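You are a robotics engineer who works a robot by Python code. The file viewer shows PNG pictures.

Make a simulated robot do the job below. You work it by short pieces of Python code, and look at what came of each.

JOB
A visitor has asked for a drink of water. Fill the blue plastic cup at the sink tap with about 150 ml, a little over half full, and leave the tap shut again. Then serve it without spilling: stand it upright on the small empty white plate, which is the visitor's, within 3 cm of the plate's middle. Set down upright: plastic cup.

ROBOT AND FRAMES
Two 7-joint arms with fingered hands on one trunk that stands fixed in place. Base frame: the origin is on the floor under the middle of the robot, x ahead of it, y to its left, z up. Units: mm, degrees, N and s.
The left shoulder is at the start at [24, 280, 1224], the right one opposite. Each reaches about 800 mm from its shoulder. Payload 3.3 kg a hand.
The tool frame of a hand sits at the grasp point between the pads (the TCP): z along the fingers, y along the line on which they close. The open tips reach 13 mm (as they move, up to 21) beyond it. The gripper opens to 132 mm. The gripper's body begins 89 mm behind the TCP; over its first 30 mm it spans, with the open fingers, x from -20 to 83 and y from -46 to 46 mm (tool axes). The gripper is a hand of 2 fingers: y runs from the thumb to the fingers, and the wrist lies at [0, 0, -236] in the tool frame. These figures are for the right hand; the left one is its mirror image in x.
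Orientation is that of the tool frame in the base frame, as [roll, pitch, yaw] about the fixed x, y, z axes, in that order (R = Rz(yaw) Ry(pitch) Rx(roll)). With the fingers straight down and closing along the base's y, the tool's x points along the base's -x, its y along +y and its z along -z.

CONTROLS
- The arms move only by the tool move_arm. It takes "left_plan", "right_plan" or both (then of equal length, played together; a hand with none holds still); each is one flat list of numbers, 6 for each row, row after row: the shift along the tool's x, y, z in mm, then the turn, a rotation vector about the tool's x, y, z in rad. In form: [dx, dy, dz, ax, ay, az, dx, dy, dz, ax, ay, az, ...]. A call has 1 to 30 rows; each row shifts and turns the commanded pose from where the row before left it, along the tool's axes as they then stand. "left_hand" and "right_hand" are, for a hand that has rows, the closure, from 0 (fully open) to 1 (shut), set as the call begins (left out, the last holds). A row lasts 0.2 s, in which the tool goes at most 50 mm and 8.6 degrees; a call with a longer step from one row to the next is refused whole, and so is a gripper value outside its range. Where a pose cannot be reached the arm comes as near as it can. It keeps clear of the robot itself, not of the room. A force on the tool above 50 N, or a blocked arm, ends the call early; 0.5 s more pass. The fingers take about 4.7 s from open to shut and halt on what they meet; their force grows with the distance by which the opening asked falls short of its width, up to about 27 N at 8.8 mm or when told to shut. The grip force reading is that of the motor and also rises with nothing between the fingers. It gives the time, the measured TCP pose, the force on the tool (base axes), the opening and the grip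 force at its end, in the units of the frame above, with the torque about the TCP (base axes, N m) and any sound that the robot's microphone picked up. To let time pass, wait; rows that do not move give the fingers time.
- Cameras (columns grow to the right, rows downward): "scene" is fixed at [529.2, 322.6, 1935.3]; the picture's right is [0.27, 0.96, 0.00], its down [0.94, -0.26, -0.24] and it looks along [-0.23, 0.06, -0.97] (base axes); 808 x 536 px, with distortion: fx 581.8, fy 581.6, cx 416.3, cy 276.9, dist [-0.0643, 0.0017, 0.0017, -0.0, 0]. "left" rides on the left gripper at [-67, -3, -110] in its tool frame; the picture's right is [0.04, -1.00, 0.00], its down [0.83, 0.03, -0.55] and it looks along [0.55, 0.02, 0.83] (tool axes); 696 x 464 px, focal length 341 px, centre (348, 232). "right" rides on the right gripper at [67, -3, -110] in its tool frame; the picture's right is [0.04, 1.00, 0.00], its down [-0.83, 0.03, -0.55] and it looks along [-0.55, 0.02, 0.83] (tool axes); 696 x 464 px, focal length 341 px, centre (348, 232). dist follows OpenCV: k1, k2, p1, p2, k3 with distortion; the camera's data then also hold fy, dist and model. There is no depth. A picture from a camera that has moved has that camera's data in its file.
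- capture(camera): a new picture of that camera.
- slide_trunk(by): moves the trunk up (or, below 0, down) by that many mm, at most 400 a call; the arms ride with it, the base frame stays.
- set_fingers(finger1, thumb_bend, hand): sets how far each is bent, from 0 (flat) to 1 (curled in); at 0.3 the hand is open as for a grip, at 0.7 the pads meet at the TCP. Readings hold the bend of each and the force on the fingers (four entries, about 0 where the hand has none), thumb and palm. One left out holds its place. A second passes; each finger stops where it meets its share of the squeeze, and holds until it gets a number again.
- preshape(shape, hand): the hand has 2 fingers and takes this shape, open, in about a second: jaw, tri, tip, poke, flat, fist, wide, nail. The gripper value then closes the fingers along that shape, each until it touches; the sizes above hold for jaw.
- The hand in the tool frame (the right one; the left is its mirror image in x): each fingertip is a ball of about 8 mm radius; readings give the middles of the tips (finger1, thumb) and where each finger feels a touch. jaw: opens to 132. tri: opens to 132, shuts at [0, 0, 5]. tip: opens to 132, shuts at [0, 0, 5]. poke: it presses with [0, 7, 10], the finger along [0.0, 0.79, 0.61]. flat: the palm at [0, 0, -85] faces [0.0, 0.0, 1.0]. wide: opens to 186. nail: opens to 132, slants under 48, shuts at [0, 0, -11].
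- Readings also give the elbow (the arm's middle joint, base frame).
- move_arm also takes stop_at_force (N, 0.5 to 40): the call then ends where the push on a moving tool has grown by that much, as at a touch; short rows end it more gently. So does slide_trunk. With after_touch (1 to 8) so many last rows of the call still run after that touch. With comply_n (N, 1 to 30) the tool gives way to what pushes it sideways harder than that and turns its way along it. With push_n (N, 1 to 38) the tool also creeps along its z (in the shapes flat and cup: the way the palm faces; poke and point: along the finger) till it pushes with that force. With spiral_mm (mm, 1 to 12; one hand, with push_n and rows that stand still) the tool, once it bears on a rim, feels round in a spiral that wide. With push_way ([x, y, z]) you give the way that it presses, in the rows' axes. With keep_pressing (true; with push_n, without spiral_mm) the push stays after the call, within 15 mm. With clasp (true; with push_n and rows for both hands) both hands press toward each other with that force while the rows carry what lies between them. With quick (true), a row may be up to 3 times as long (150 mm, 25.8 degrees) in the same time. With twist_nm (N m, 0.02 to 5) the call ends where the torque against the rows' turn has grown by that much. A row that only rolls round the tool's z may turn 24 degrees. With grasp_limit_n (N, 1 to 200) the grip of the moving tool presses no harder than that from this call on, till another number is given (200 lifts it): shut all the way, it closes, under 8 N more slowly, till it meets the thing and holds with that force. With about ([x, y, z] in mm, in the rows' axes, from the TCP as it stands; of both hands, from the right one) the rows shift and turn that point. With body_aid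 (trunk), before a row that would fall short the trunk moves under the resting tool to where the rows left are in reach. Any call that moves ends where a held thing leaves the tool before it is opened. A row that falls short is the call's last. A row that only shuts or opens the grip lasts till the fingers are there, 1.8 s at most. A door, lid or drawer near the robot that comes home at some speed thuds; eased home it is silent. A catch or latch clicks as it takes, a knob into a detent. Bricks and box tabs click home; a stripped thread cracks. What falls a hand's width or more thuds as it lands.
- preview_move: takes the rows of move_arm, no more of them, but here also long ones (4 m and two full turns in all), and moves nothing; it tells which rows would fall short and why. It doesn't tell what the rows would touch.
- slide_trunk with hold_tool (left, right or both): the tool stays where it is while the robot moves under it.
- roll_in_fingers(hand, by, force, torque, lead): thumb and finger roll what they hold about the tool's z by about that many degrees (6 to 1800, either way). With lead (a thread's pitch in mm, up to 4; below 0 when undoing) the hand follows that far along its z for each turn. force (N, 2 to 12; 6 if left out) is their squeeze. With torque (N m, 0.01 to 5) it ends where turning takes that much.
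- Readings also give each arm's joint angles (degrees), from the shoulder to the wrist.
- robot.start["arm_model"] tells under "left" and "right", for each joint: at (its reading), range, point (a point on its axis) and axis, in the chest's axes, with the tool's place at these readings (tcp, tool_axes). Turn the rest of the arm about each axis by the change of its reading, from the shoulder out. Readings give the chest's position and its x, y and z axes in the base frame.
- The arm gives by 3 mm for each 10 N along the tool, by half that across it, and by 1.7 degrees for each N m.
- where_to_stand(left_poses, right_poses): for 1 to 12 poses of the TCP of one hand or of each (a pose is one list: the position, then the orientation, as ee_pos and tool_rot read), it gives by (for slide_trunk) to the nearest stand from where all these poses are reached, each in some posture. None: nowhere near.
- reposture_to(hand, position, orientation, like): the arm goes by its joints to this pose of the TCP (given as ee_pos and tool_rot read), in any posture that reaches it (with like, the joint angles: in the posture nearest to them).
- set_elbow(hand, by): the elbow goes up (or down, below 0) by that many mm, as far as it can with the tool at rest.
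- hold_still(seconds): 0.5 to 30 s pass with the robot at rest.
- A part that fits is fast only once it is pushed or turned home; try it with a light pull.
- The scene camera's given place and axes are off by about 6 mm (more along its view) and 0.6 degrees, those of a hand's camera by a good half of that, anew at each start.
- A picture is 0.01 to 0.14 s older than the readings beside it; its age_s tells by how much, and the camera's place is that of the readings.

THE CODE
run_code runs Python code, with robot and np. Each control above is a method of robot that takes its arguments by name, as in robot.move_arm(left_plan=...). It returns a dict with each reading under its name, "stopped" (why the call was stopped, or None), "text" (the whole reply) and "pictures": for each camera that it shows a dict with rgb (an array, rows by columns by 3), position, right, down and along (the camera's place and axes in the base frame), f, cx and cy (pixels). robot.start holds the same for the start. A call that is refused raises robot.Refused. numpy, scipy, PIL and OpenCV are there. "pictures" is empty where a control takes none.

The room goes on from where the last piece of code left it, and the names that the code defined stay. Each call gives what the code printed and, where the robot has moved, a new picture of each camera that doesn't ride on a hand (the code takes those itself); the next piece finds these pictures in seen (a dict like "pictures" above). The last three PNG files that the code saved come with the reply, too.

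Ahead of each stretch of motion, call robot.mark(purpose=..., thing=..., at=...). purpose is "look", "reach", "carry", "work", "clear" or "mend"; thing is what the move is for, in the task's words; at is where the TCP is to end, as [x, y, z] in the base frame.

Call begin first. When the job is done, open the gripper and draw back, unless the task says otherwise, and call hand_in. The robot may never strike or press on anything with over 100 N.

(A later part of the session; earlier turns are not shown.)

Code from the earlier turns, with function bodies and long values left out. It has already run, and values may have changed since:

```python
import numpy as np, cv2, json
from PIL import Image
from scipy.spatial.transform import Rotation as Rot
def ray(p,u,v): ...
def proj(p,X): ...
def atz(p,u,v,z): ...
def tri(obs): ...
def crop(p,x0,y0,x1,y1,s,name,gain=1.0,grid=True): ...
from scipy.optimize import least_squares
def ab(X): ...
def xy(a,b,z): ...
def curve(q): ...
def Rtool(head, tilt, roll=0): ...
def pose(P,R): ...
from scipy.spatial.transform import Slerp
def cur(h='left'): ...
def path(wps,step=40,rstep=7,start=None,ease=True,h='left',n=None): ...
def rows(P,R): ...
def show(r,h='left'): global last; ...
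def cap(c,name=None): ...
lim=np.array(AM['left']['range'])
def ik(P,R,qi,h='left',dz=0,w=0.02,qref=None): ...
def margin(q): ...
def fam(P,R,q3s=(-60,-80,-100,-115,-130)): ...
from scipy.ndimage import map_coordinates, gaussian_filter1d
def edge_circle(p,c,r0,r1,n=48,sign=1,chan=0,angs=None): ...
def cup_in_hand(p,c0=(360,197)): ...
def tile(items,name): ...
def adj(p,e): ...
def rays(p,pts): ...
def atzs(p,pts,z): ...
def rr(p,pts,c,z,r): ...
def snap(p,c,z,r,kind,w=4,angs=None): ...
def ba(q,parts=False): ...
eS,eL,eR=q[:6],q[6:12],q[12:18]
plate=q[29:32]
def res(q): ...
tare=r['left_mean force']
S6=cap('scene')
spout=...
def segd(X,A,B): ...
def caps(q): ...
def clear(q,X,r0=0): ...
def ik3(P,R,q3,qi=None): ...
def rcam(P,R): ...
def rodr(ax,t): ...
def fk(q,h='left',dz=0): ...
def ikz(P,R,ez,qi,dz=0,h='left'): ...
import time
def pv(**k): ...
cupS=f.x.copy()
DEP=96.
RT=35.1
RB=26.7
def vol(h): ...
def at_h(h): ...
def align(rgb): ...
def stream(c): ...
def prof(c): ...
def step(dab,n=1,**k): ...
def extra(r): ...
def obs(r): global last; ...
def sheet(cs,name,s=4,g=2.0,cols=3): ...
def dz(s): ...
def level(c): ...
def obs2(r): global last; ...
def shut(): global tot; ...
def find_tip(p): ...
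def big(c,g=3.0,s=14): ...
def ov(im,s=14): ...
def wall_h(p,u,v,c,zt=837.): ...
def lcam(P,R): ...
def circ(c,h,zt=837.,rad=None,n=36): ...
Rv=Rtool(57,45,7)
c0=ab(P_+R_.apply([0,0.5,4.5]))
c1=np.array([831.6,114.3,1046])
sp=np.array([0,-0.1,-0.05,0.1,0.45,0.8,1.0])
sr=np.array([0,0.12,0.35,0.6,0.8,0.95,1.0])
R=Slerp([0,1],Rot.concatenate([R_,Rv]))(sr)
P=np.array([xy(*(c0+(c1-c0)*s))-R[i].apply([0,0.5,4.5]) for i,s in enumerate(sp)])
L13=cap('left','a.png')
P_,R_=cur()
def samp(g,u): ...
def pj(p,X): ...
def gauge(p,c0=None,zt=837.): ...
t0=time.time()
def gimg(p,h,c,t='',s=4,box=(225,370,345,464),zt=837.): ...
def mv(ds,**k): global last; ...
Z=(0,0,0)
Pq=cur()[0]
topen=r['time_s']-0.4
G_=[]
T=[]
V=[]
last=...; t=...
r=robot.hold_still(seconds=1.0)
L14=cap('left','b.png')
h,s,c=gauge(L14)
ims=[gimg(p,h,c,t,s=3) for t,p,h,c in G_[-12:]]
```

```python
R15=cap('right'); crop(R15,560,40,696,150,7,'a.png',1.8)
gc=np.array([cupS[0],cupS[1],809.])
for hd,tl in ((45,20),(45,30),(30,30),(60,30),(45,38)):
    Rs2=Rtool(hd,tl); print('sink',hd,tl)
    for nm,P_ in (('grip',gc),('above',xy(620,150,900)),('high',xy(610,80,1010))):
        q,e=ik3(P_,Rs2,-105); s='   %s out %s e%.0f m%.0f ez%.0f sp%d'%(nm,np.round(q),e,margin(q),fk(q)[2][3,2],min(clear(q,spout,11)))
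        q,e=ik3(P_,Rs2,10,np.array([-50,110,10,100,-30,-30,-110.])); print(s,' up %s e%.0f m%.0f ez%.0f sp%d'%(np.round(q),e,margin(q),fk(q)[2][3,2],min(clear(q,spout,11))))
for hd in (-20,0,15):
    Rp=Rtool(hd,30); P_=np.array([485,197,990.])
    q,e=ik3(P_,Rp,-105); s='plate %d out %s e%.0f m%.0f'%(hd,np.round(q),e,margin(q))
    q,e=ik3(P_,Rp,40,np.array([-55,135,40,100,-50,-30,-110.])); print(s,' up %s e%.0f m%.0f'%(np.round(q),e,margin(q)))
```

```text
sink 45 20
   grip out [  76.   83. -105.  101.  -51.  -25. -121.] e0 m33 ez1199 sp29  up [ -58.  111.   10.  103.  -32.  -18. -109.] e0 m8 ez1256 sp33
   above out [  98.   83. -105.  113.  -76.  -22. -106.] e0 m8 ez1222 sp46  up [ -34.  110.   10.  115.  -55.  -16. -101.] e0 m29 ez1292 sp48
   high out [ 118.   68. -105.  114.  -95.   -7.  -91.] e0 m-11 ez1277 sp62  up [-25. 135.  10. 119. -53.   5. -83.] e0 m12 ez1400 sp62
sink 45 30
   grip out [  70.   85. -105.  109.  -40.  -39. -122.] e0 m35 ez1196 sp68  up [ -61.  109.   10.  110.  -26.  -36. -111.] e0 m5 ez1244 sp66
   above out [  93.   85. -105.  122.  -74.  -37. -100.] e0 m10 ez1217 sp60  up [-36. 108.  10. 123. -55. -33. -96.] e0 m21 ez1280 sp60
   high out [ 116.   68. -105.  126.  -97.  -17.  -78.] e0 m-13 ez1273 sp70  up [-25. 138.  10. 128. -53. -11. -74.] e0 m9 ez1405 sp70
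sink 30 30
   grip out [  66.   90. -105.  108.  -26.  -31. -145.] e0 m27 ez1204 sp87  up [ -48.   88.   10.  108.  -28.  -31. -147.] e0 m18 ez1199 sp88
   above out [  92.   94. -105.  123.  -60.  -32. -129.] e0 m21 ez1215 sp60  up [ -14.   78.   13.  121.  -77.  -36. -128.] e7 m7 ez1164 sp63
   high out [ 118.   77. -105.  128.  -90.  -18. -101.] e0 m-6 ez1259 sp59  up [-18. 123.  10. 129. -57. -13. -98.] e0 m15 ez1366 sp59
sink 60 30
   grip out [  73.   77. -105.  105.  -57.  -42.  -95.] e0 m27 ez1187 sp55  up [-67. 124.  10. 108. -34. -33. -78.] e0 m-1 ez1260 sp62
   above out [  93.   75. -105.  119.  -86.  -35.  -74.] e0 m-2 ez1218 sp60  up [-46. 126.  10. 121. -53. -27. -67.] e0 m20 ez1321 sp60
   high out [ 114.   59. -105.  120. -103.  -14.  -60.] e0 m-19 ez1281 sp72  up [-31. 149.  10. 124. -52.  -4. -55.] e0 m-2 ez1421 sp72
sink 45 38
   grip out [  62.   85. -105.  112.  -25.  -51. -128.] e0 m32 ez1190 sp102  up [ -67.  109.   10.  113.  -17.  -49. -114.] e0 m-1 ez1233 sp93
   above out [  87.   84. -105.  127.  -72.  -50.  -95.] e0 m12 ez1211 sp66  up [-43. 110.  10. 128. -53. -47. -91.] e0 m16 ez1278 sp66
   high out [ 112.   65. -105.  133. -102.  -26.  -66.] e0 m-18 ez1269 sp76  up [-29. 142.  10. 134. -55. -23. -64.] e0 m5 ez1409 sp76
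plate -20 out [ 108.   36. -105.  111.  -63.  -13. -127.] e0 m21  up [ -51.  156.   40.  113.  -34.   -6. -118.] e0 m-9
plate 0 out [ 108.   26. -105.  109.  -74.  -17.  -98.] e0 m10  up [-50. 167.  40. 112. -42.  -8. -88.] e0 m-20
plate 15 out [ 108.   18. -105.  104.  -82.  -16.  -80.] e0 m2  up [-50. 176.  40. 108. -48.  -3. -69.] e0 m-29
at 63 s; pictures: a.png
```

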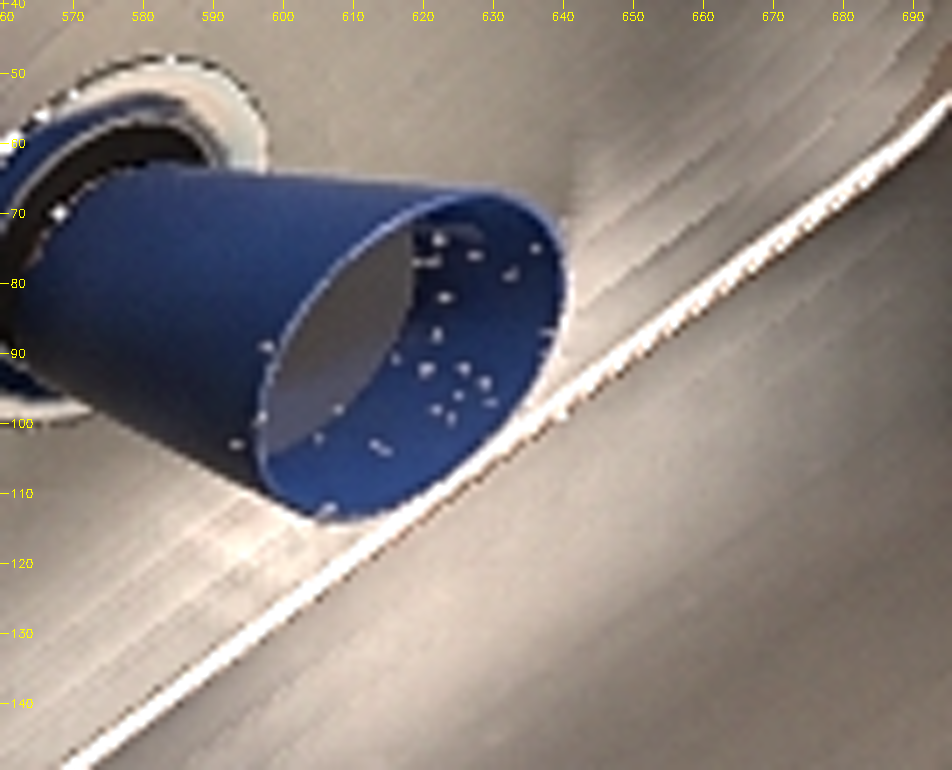

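```python
for hs,tl,hp in ((40,32,-35),(40,36,-45),(35,30,-45),(45,30,-30)):
    Rs2=Rtool(hs,tl); g=gc-Rs2.apply([0,0,4.7])
    seq=[cur(),(xy(770,95,1030),Rtool(55,44,3)),(xy(690,110,950),Rtool(48,38)),(xy(622,170,875),Rs2),(g,Rs2),(g+[0,0,40],Rs2),(xy(620,110,950),Rtool(hs-15,tl)),(xy(590,10,1020),Rtool(0,tl)),(xy(520,-140,1030),Rtool(hp+8,tl)),(np.array([485,197,1020.]),Rtool(hp,tl)),(np.array([485,197,988.]),Rtool(hp,tl))]
    print(hs,tl,hp,robot.preview_move(left_plan=rows(np.array([s[0] for s in seq]),Rot.concatenate([s[1] for s in seq])))['text'].split('\n')[0][:200])
    q=np.array(last['left_joint angles'])
    for P_,R_ in seq[1:]:
        def f(x):
            p,r,_=fk(x); return np.r_[p-P_,200*(r.inv()*R_).as_rotvec(),0.004*(x-q),0.03*np.maximum(0,25-(x-lim[:,0])),0.03*np.maximum(0,25-(lim[:,1]-x))]
        q=least_squares(f,q).x; print('    ',np.round(q),'m%.0f'%margin(q),'sp',min(clear(q,spout,11)))
```

```text
40 32 -35 every row is in reach
     [-46. 129.  28.  93. -61. -20. -94.] m18 sp 56
     [-43. 123.  17. 113. -53. -29. -88.] m23 sp 48
     [ -28.  109.  -13.  123.  -33.  -37. -111.] m21 sp 81
     [ -17.   84.  -16.  111.  -37.  -42. -135.] m33 sp 85
     [ -15.   95.  -18.  117.  -39.  -38. -124.] m27 sp 76
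     [  -9.  103.   -3.  127.  -57.  -26. -120.] m17 sp 49
     [ -20.  115.   18.  127.  -52.   -9. -131.] m17 sp 101
     [ -46.  132.   46.  118.  -43.   -1. -140.] m15 sp 157
     [ -54.  143.   51.  111.  -39.    0. -141.] m4 sp 162
     [ -57.  144.   48.  111.  -35.   -4. -142.] m3 sp 154
40 36 -45 every row is in reach
     [-46. 129.  28.  93. -61. -20. -94.] m18 sp 56
     [-43. 123.  17. 113. -53. -29. -88.] m23 sp 48
     [ -30.  109.  -15.  125.  -28.  -44. -113.] m19 sp 84
     [ -21.   85.  -17.  113.  -27.  -46. -139.] m31 sp 105
     [ -19.   97.  -21.  119.  -30.  -44. -126.] m25 sp 90
     [  -7.  107.  -12.  130.  -47.  -32. -120.] m14 sp 49
     [ -14.  115.    9.  130.  -45.  -14. -132.] m14 sp 100
     [ -43.  129.   37.  117.  -32.    3. -154.] m18 sp 143
     [ -52.  140.   43.  111.  -27.    4. -154.] m7 sp 158
     [ -55.  142.   39.  111.  -22.    1. -155.] m5 sp 151
35 30 -45 every row is in reach
     [-46. 129.  28.  93. -61. -20. -94.] m18 sp 56
     [-43. 123.  17. 113. -53. -29. -88.] m23 sp 48
     [ -25.  113.  -20.  121.  -25.  -31. -118.] m23 sp 80
     [ -48.  100.    1.  110.  -22.  -33. -131.] m18 sp 79
     [ -30.  110.  -18.  116.  -21.  -30. -123.] m28 sp 73
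     [ -13.  120.  -16.  126.  -32.  -19. -124.] m18 sp 50
     [ -18.  123.   11.  126.  -43.   -5. -129.] m18 sp 101
     [ -45.  133.   42.  113.  -39.    8. -152.] m14 sp 155
     [ -53.  144.   48.  106.  -35.   10. -152.] m3 sp 166
     [ -56.  145.   44.  106.  -30.    6. -153.] m2 sp 159
45 30 -30 every row is in reach
     [-46. 129.  28.  93. -61. -20. -94.] m18 sp 56
     [-43. 123.  17. 113. -53. -29. -88.] m23 sp 48
     [ -33.  104.    2.  121.  -48.  -36. -104.] m23 sp 74
     [ -58.  114.    2.  111.  -23.  -35. -107.] m8 sp 67
     [ -41.  114.   -6.  116.  -30.  -33. -105.] m25 sp 66
     [ -21.  118.   -3.  127.  -45.  -23. -108.] m17 sp 49
     [ -18.  121.   13.  126.  -46.   -5. -129.] m18 sp 101
     [ -47.  135.   49.  117.  -47.   -1. -133.] m12 sp 163
     [ -55.  145.   54.  111.  -44.   -0. -134.] m2 sp 168
     [ -58.  146.   50.  111.  -40.   -4. -135.] m1 sp 160
at 63 s; pictures: scene
```

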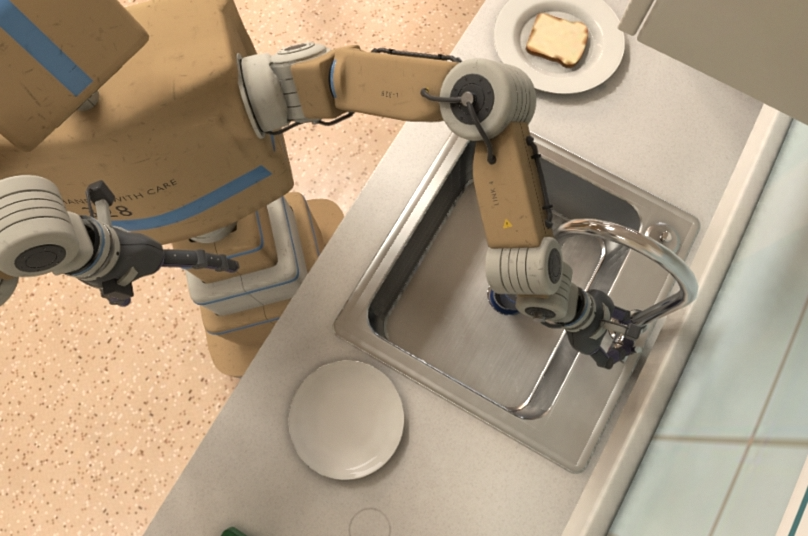

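```python
Rs2=Rtool(40,35)
P,R=path([(xy(775,100,1035),Rtool(55,44,3)),(xy(690,110,948),Rtool(48,40)),(xy(622,176,872),Rs2)],step=22)
plan=rows(P,R); t=pv(left_plan=plan); print(len(P)-1,t); assert 'every' in t
robot.mark(purpose='reach',thing='filled blue plastic cup',at=[float(x) for x in gc])
r=robot.move_arm(left_plan=plan,left_hand=0.28); show(r)
L16=cap('left','a.png'); h,s,c=gauge(L16); print(h,s,c,vol(h))
```

```text
16 every row is in reach
time_s: 67.2
left_ee_pos: [315.8, 564.1, 871.6]
left_tool_rot: [179.9, 35.1, -139.9]
left_ft_force: [0.5, 0.4, -0.2]
left_torque: [0.02, 0.05, 0.0]
left_width: 94.4
left_finger_force: 0.2
left_bend: [0.41, 0.42]
left_finger forces: [0.1, 0.0, 0.0, 0.1, 0.0, 0.0]
left_fingertips: [[0.2, 54.3, 6.0], [-0.4, -56.2, 4.8]]
left_joint angles: [-17.2, 101.7, -20.1, 124.5, -36.0, -43.7, -116.7]
left_elbow: [66.4, 566.2, 1264.0]
left joints allow a turn about the tool's z of: [60.0, -290.0]
chest position: [7.3, 4.3, 1222.1]
57.0 13.659301049771928 [322.3 577.3] 152.98875822735863
at 67 s; pictures: scene, a.png
```

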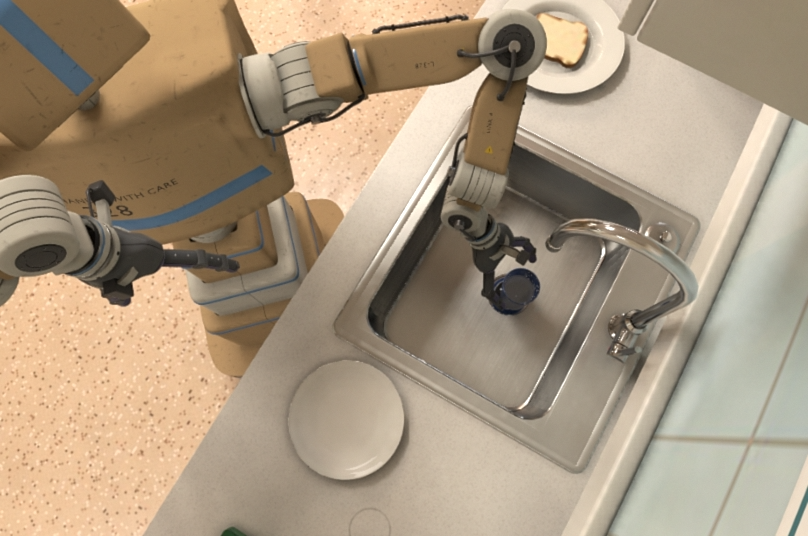

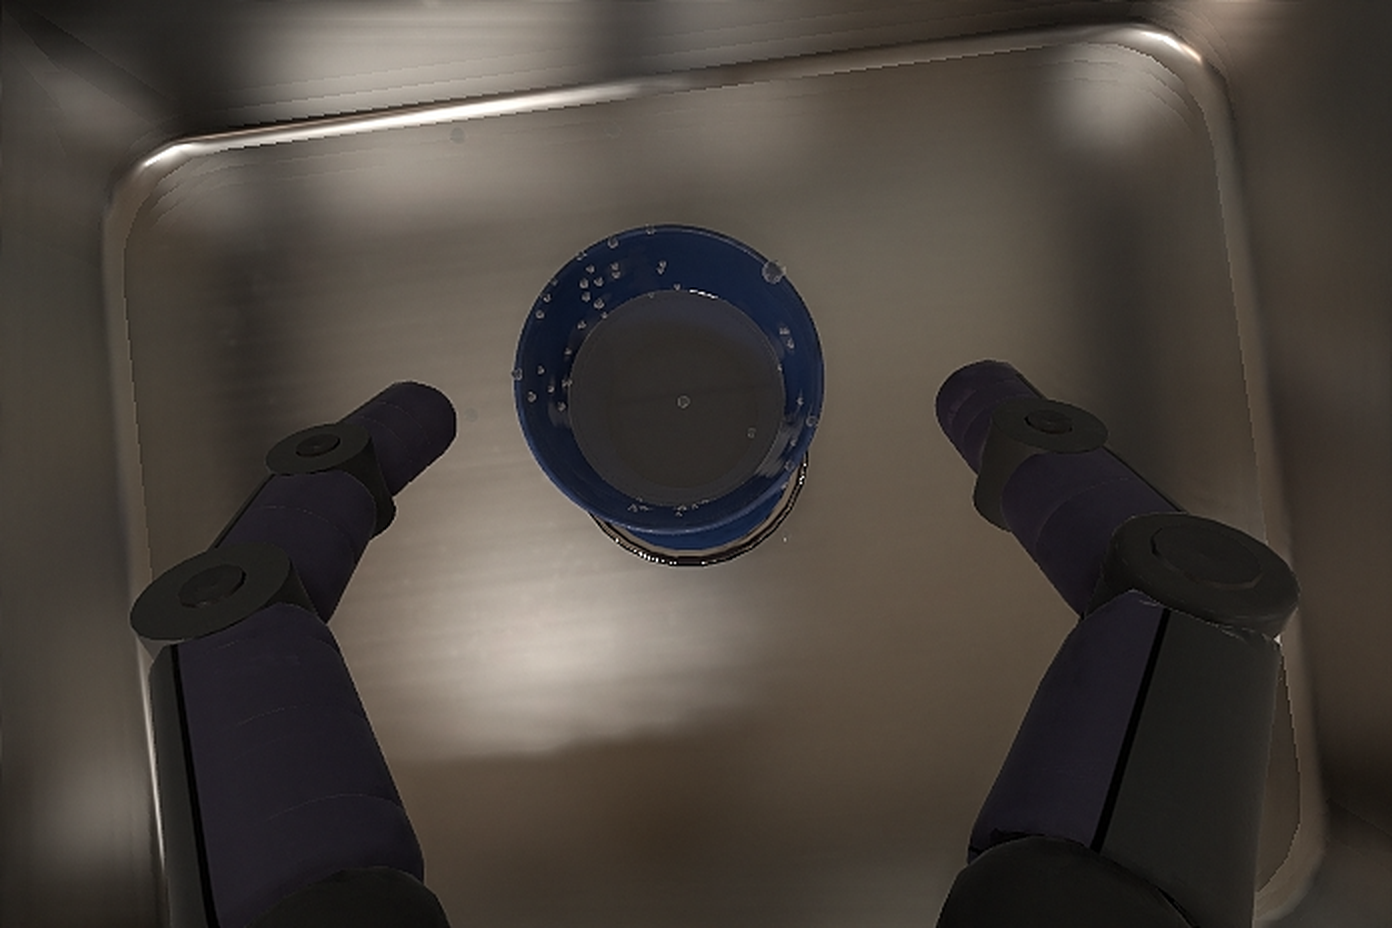

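```python
S16=dict(cap('scene')); S16['rgb']=np.mean([cap('scene')['rgb'] for i in range(4)],0).astype(np.uint8)
tile([(S6,595,325,655,370,12),(S16,595,325,655,370,12)],'a.png')
W=np.eye(2,3,dtype=np.float32); print(cv2.findTransformECC(S6['rgb'][342:358,628:646].mean(2).astype(np.float32),S16['rgb'][342:358,628:646].mean(2).astype(np.float32),W,cv2.MOTION_TRANSLATION))
La=cap('left'); Ra=cap('right')
tile([(L16,250,105,420,275,4,2.5),(La,250,105,420,275,4,2.5),(Ra,585,55,696,135,5,2)],'b.png')
L16c=adj(L16,eL); e=snap(L16c,c,837,36.9,'abs',5); f=least_squares(lambda q:rr(L16c,e,q[:2],q[2],36.9),[*c,837],loss='soft_l1',f_scale=0.3); print(f.x); cup2=f.x
```

```text
(0.9955623930441633, array([[ 1. ,  0. , -0. ],
       [ 0. ,  1. , -0.1]], dtype=float32))
[323.4 576.4 836.6]
at 67 s; pictures: a.png, t.png, b.png
```

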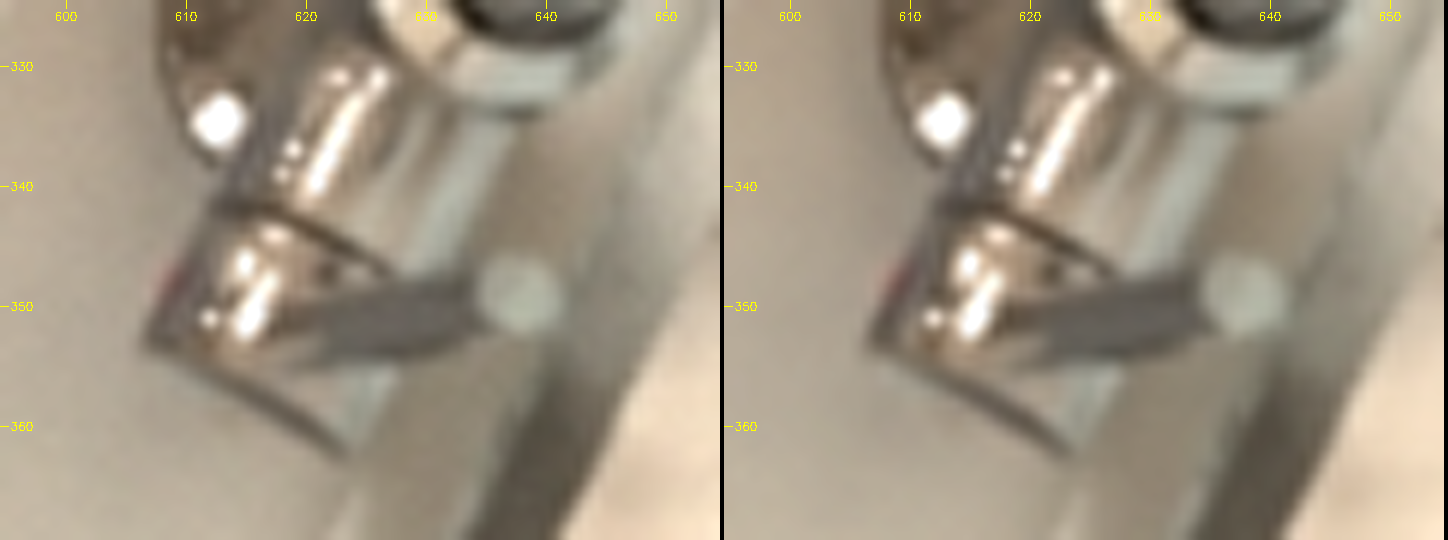

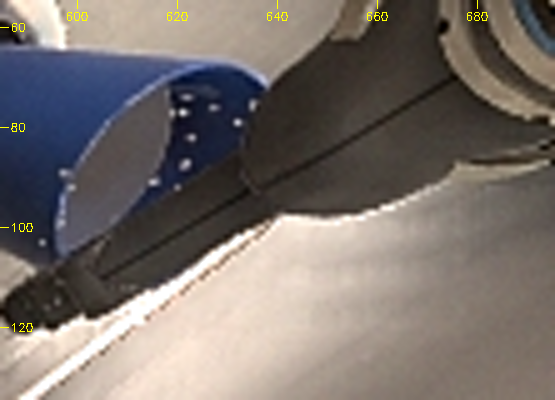

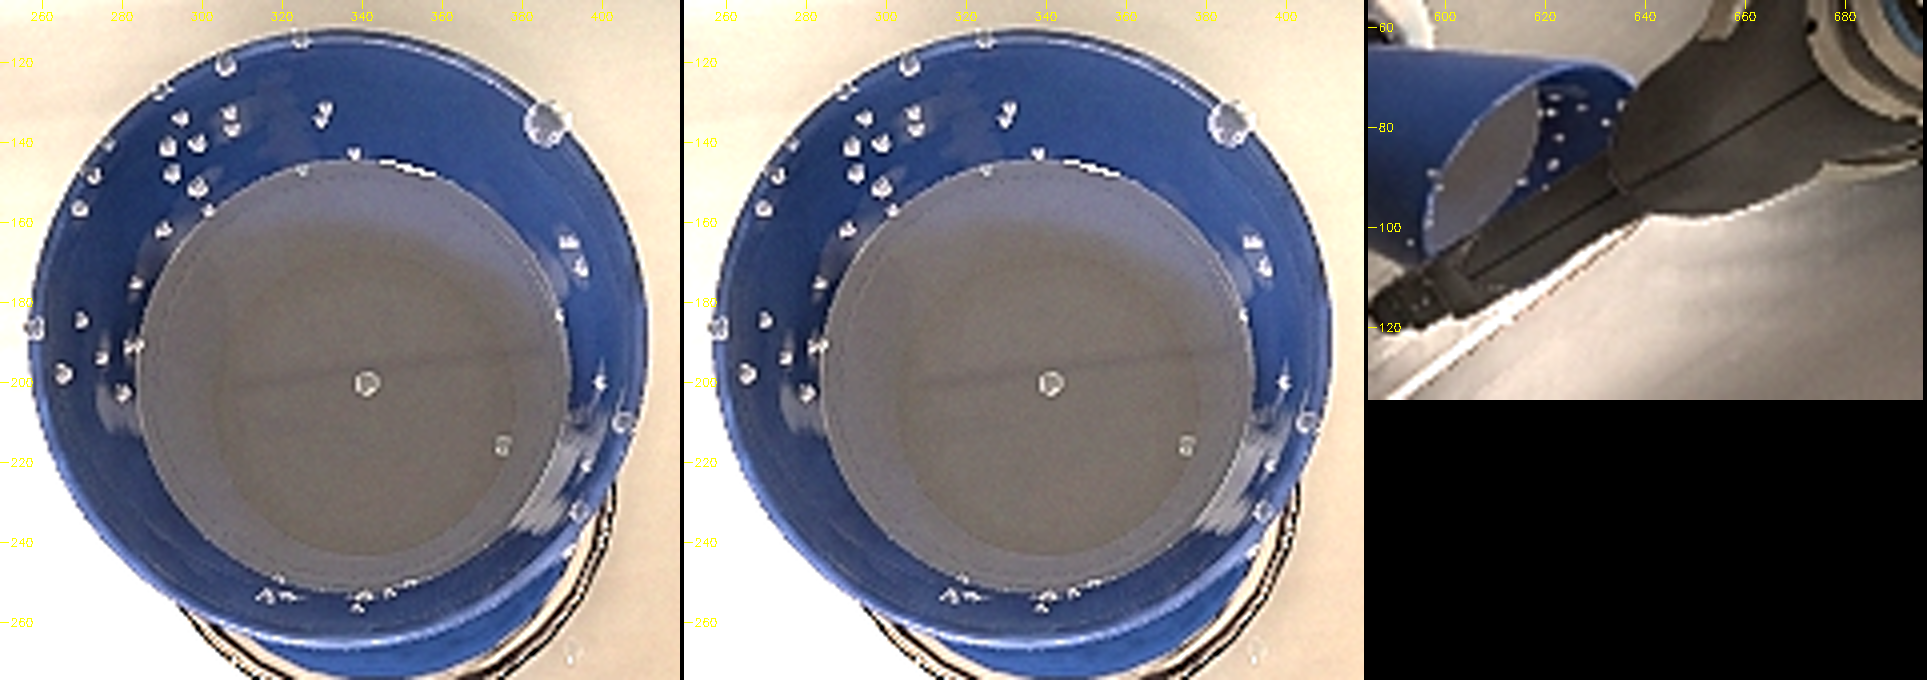

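```python
gc=np.array([cup2[0],cup2[1],809.]); g=gc-Rs2.apply([0,-1,4.7])
P,R=path([(g+[-2,-2,32],Rs2),(g,Rs2)],step=22)
plan=rows(P,R); t=pv(left_plan=plan); print(len(P)-1,t); assert 'every' in t
robot.mark(purpose='reach',thing='filled blue plastic cup',at=[float(x) for x in g])
r=robot.move_arm(left_plan=plan); show(r)
L17=cap('left'); L17c=adj(L17,eL); e=snap(L17c,cup2[:2],837,36.9,'up',12); f=least_squares(lambda q:rr(L17c,e,q[:2],q[2],36.9),cup2,loss='soft_l1',f_scale=0.3)
P_,R_=cur(); err=f.x[:2]-(P_+R_.apply([0,-1,4.7]))[:2]; print(f.x,err,np.median(np.abs(f.fun)))
if np.linalg.norm(err)<6 and np.median(np.abs(f.fun))<0.6:
    d=R_.inv().apply([*err,0]) if np.linalg.norm(err)>1.5 else np.zeros(3)
    r=robot.move_arm(left_plan=[float(x) for x in d]+[0,0,0]+[0.]*6*9,left_hand=1.0,grasp_limit_n=10); show(r)
L18=cap('left','a.png')
```

```text
5 every row is in reach
time_s: 68.6
left_ee_pos: [319.5, 577.2, 812.6]
left_tool_rot: [179.7, 35.0, -140.3]
left_ft_force: [0.5, 0.0, 0.2]
left_torque: [0.0, 0.01, -0.01]
left_width: 94.4
left_finger_force: 0.1
left_bend: [0.41, 0.42]
left_finger forces: [0.0, 0.0, 0.0, 0.0, 0.0, 0.1]
left_fingertips: [[0.2, 54.3, 6.0], [-0.4, -56.2, 4.8]]
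left_joint angles: [-19.3, 86.7, -19.0, 113.3, -28.1, -45.2, -136.9]
left_elbow: [39.3, 569.6, 1186.4]
left joints allow a turn about the tool's z of: [30.0, -360.0]
chest position: [7.2, 4.4, 1222.1]
[324.2 578.2 837.6] [2. 0.] 0.0675330481700307
time_s: 71.3
left_ee_pos: [321.5, 576.1, 811.9]
left_tool_rot: [179.7, 35.0, -140.3]
left_ft_force: [-0.7, 0.1, -0.4]
left_mean force: [0.02, 0.21, -0.01]
left_torque: [0.0, 0.04, -0.02]
left_width: 61.8
left_finger_force: 9.7
left_bend: [0.54, 0.48]
left_finger forces: [8.8, 0.0, 0.0, 0.1, 9.2, 0.0]
left_fingertips: [[0.4, 34.0, 4.2], [0.2, -45.1, 5.0]]
left_touch: [[-0.1, 28.8, 4.8], [-0.1, -40.0, 4.0]]
left_joint angles: [-18.7, 86.3, -18.7, 113.2, -29.1, -45.2, -136.8]
left_elbow: [38.5, 571.0, 1185.2]
left joints allow a turn about the tool's z of: [30.0, -360.0]
chest position: [7.3, 4.4, 1222.1]
at 71 s; pictures: scene, a.png
```

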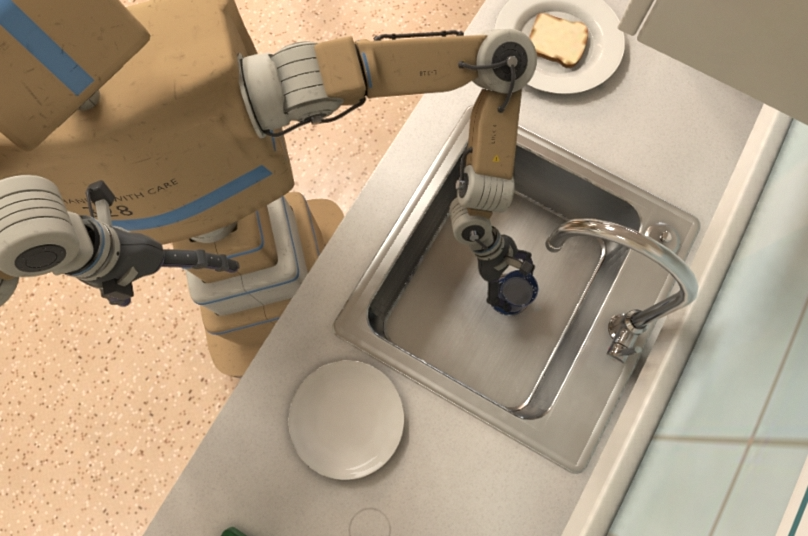

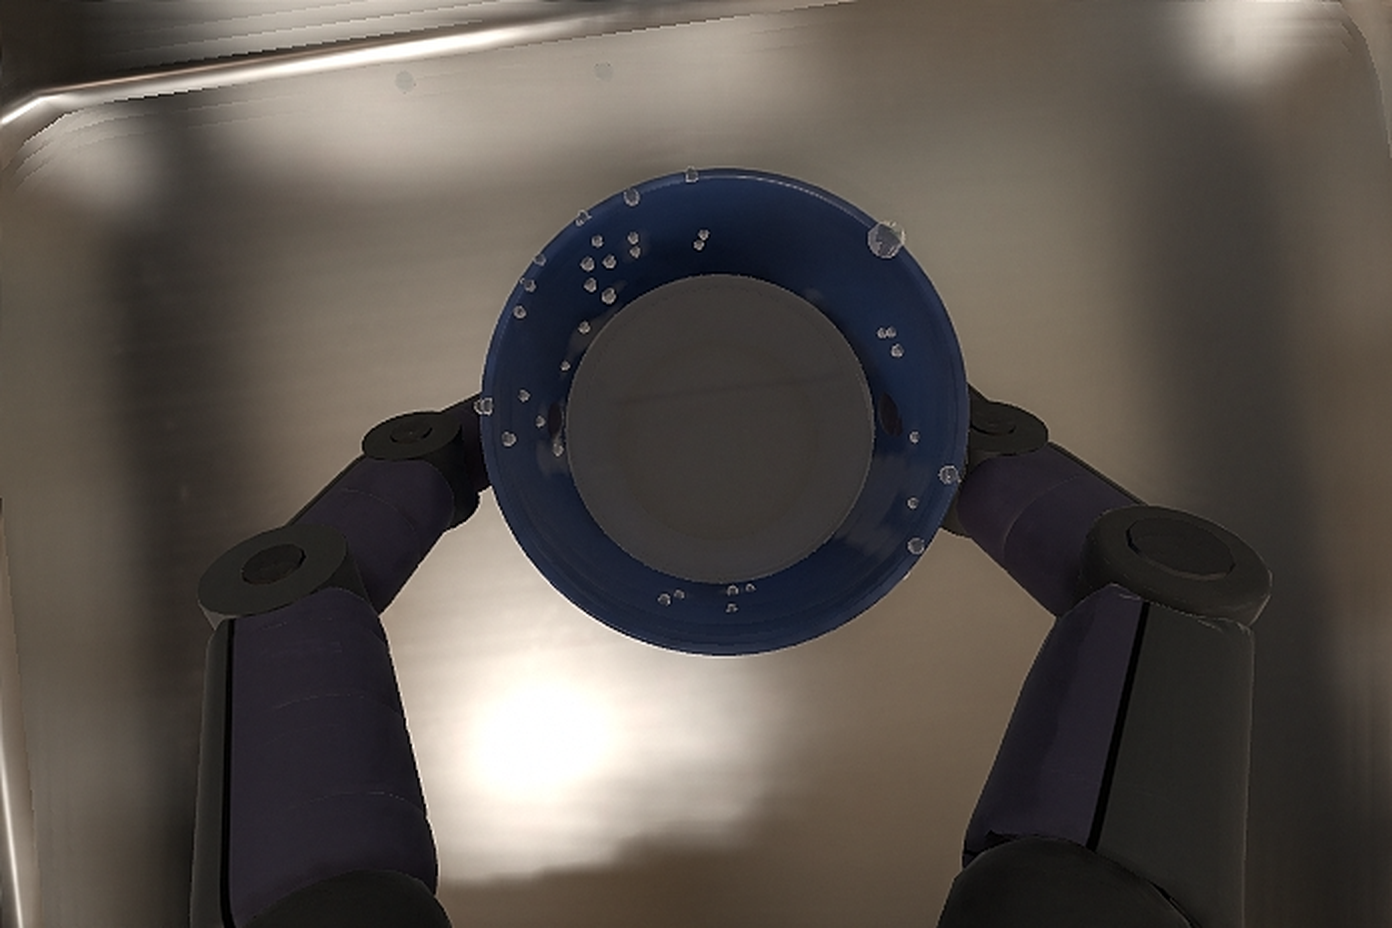

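```python
P_,R_=cur(); gripz=P_[2]
P,R=path([(P_+xy(-6,-6,45),Rs2)],step=14)
plan=rows(P,R); t=pv(left_plan=plan); print(len(P)-1,t); assert 'every' in t
robot.mark(purpose='carry',thing='filled blue plastic cup to the small white plate',at=[485,197,990])
r=robot.move_arm(left_plan=plan); last=r
r=robot.hold_still(seconds=3.0); show(r)
print('water g',-(r['left_mean force'][2]-tare[2])/9.81*1e3)
L19=cap('left','a.png')
```

```text
6 every row is in reach
time_s: 76.1
left_ee_pos: [322.0, 567.3, 859.0]
left_tool_rot: [-179.9, 34.5, -139.9]
left_ft_force: [-1.0, 0.1, -2.2]
left_mean force: [-0.03, 0.04, -1.84]
left_torque: [0.02, 0.02, -0.02]
left_width: 62.1
left_finger_force: 10.2
left_bend: [0.54, 0.48]
left_finger forces: [9.1, 0.0, 0.0, 0.0, 9.2, 0.0]
left_fingertips: [[0.4, 34.0, 4.2], [0.1, -43.4, 5.3]]
left_touch: [[-0.4, 28.8, 4.8], [-0.8, -39.3, 5.1]]
left_joint angles: [-16.9, 97.0, -18.3, 120.9, -37.0, -43.0, -121.3]
left_elbow: [57.5, 573.6, 1240.0]
chest position: [7.5, 4.5, 1222.1]
water g 160.04077471967378
at 76 s; pictures: scene, a.png
```

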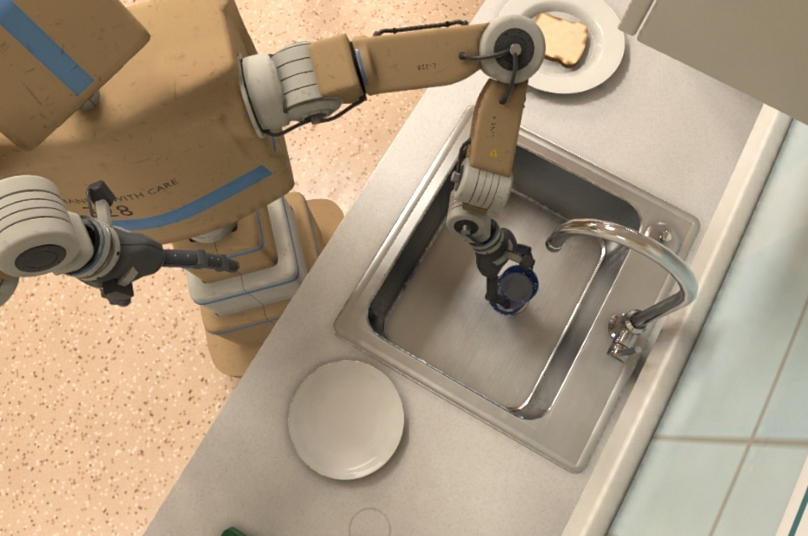

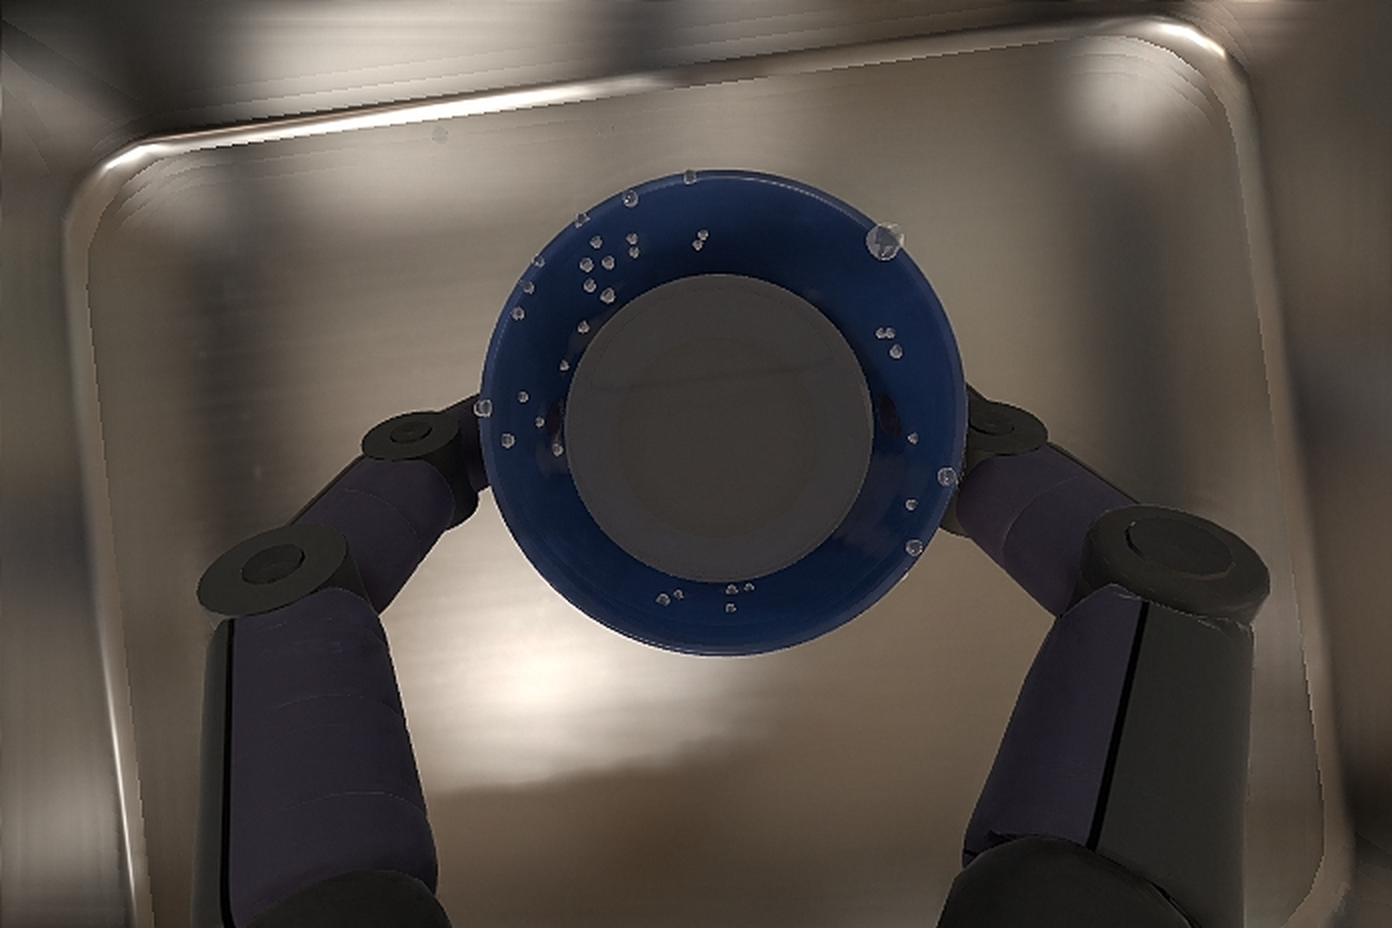

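```python
Rp=Rtool(-38,35); off=Rp.apply([0,-5,4.7]); pt=np.array([plate[0]-off[0],plate[1]-off[1],1006.])
P,R=path([(xy(618,115,945),Rtool(27,35)),(xy(588,15,1018),Rtool(3,35)),(xy(520,-125,1026),Rtool(-26,35)),(pt,Rp)],step=24,rstep=5)
plan=rows(P,R); t=pv(left_plan=plan+[float(x) for x in Rp.inv().apply([0,0,-22])]+[0,0,0]); print(len(P)-1,t); assert 'every' in t
robot.mark(purpose='carry',thing='filled blue plastic cup to the small white plate',at=[float(pt[0]),float(pt[1]),988.])
r=robot.move_arm(left_plan=plan); show(r)
L20=cap('left','a.png'); R20=cap('right','b.png')
```

```text
22 every row is in reach
time_s: 80.8
left_ee_pos: [485.5, 201.1, 1006.8]
left_tool_rot: [179.4, 35.4, 141.5]
left_ft_force: [0.0, 0.3, -1.8]
left_torque: [0.04, 0.0, 0.01]
left_width: 62.1
left_finger_force: 10.1
left_bend: [0.54, 0.48]
left_finger forces: [9.1, 0.0, 0.1, 0.0, 9.2, 0.0]
left_fingertips: [[0.4, 34.0, 4.2], [0.1, -43.4, 5.3]]
left_touch: [[0.8, 29.4, 4.8], [0.0, -38.6, 4.9]]
left_joint angles: [-51.4, 142.3, 41.4, 114.2, -27.7, -2.9, -145.6]
left_elbow: [231.8, 441.2, 1355.3]
left joints allow a turn about the tool's z of: [30.0, -320.0]
chest position: [6.5, 2.4, 1222.7]
at 81 s; pictures: scene, a.png, b.png
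```

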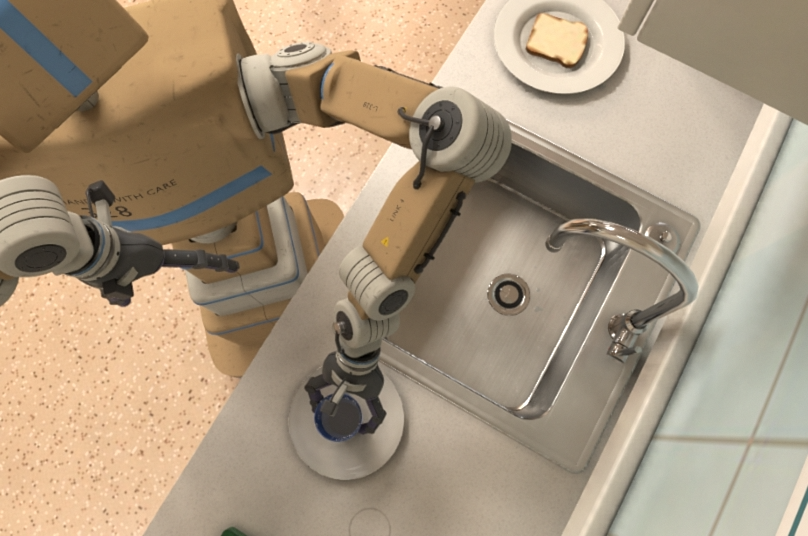

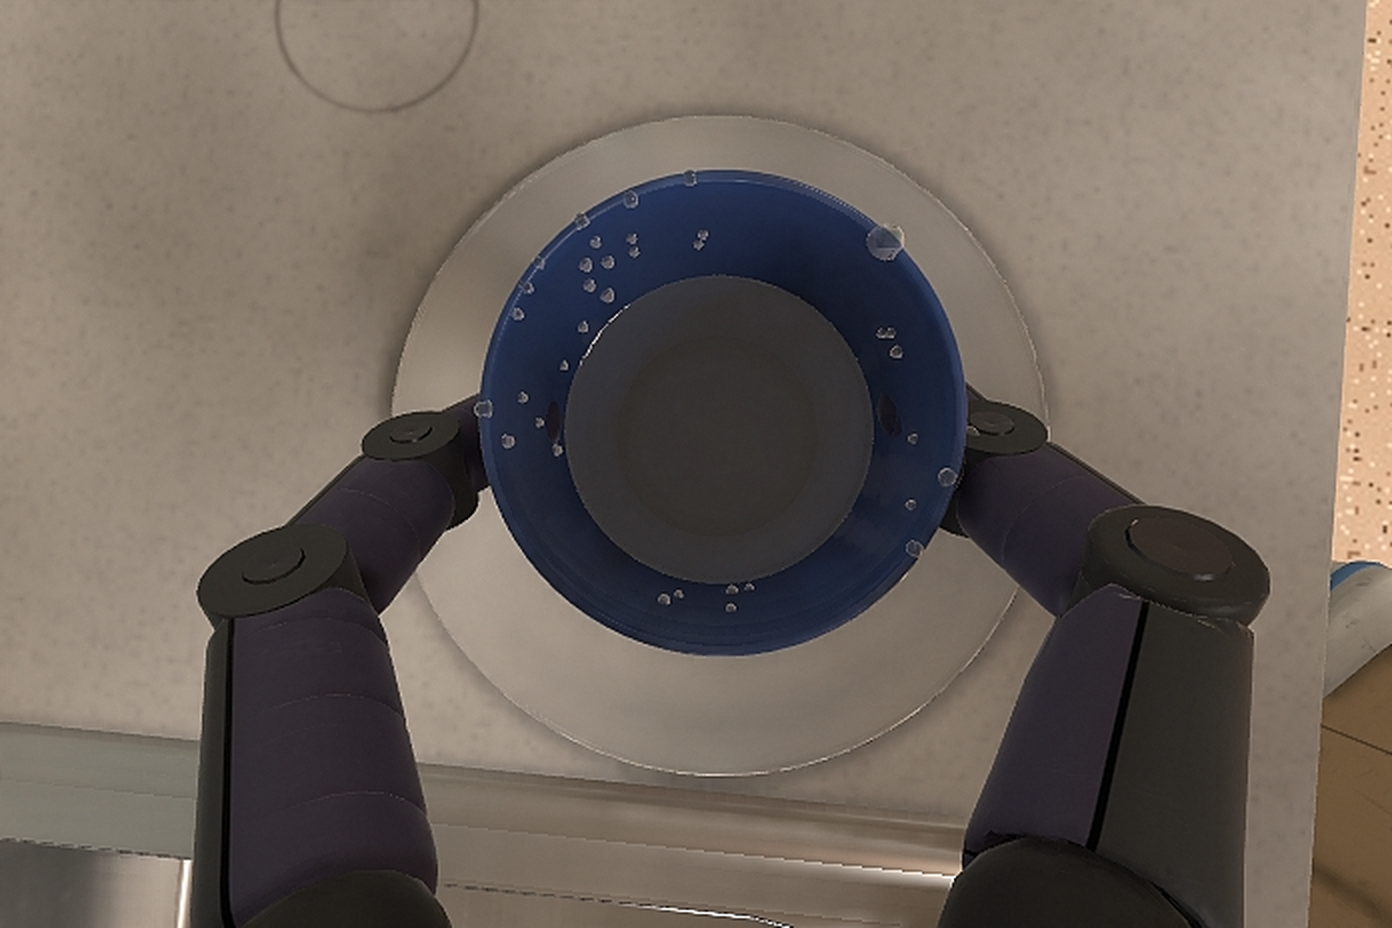

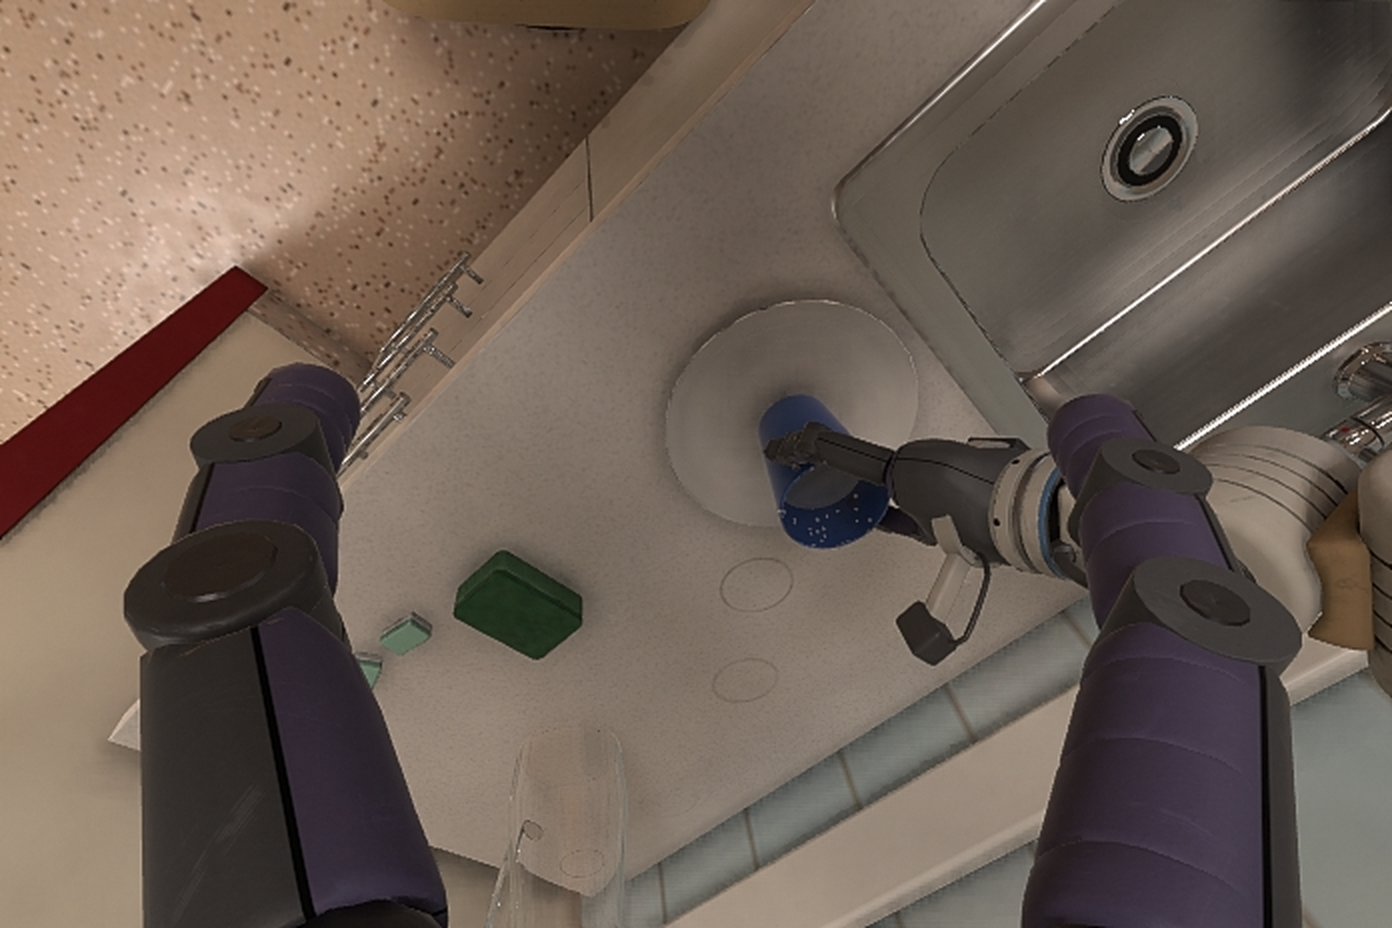

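```python
P_,R_=cur()
P,R=path([(np.array([P_[0],P_[1],981.]),Rp)],step=2.6,ease=False)
plan=rows(P,R); t=pv(left_plan=plan); print(len(P)-1,t); assert 'every' in t
robot.mark(purpose='carry',thing='filled blue plastic cup onto the small white plate',at=[float(P_[0]),float(P_[1]),988.])
r=robot.move_arm(left_plan=plan,stop_at_force=2.5); show(r)
R21=cap('right'); crop(R21,320,135,520,300,5,'a.png',1.6)
```

```text
10 every row is in reach
time_s: 83.0
left_ee_pos: [484.9, 203.2, 988.8]
left_tool_rot: [179.6, 34.9, 141.6]
left_ft_force: [0.2, 0.2, -1.6]
left_torque: [-0.02, -0.05, -0.01]
left_width: 61.6
left_finger_force: 10.0
left_bend: [0.54, 0.48]
left_finger forces: [9.7, 0.0, 0.1, 0.0, 9.9, 0.0]
left_fingertips: [[0.4, 34.0, 4.2], [0.1, -43.4, 5.3]]
left_touch: [[-0.2, 28.7, 4.3], [-0.1, -39.0, 4.4]]
left_joint angles: [-53.8, 142.8, 40.5, 113.5, -26.1, -4.2, -146.5]
left_elbow: [233.0, 440.2, 1346.9]
left joints allow a turn about the tool's z of: [20.0, -320.0]
chest position: [6.4, 2.4, 1222.6]
stopped in row 9 (left hand): the force on the tool changed by as much as was asked; the commanded pose now lies on the row's line, as far along as the tool got
at 83 s; pictures: scene, a.png
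```

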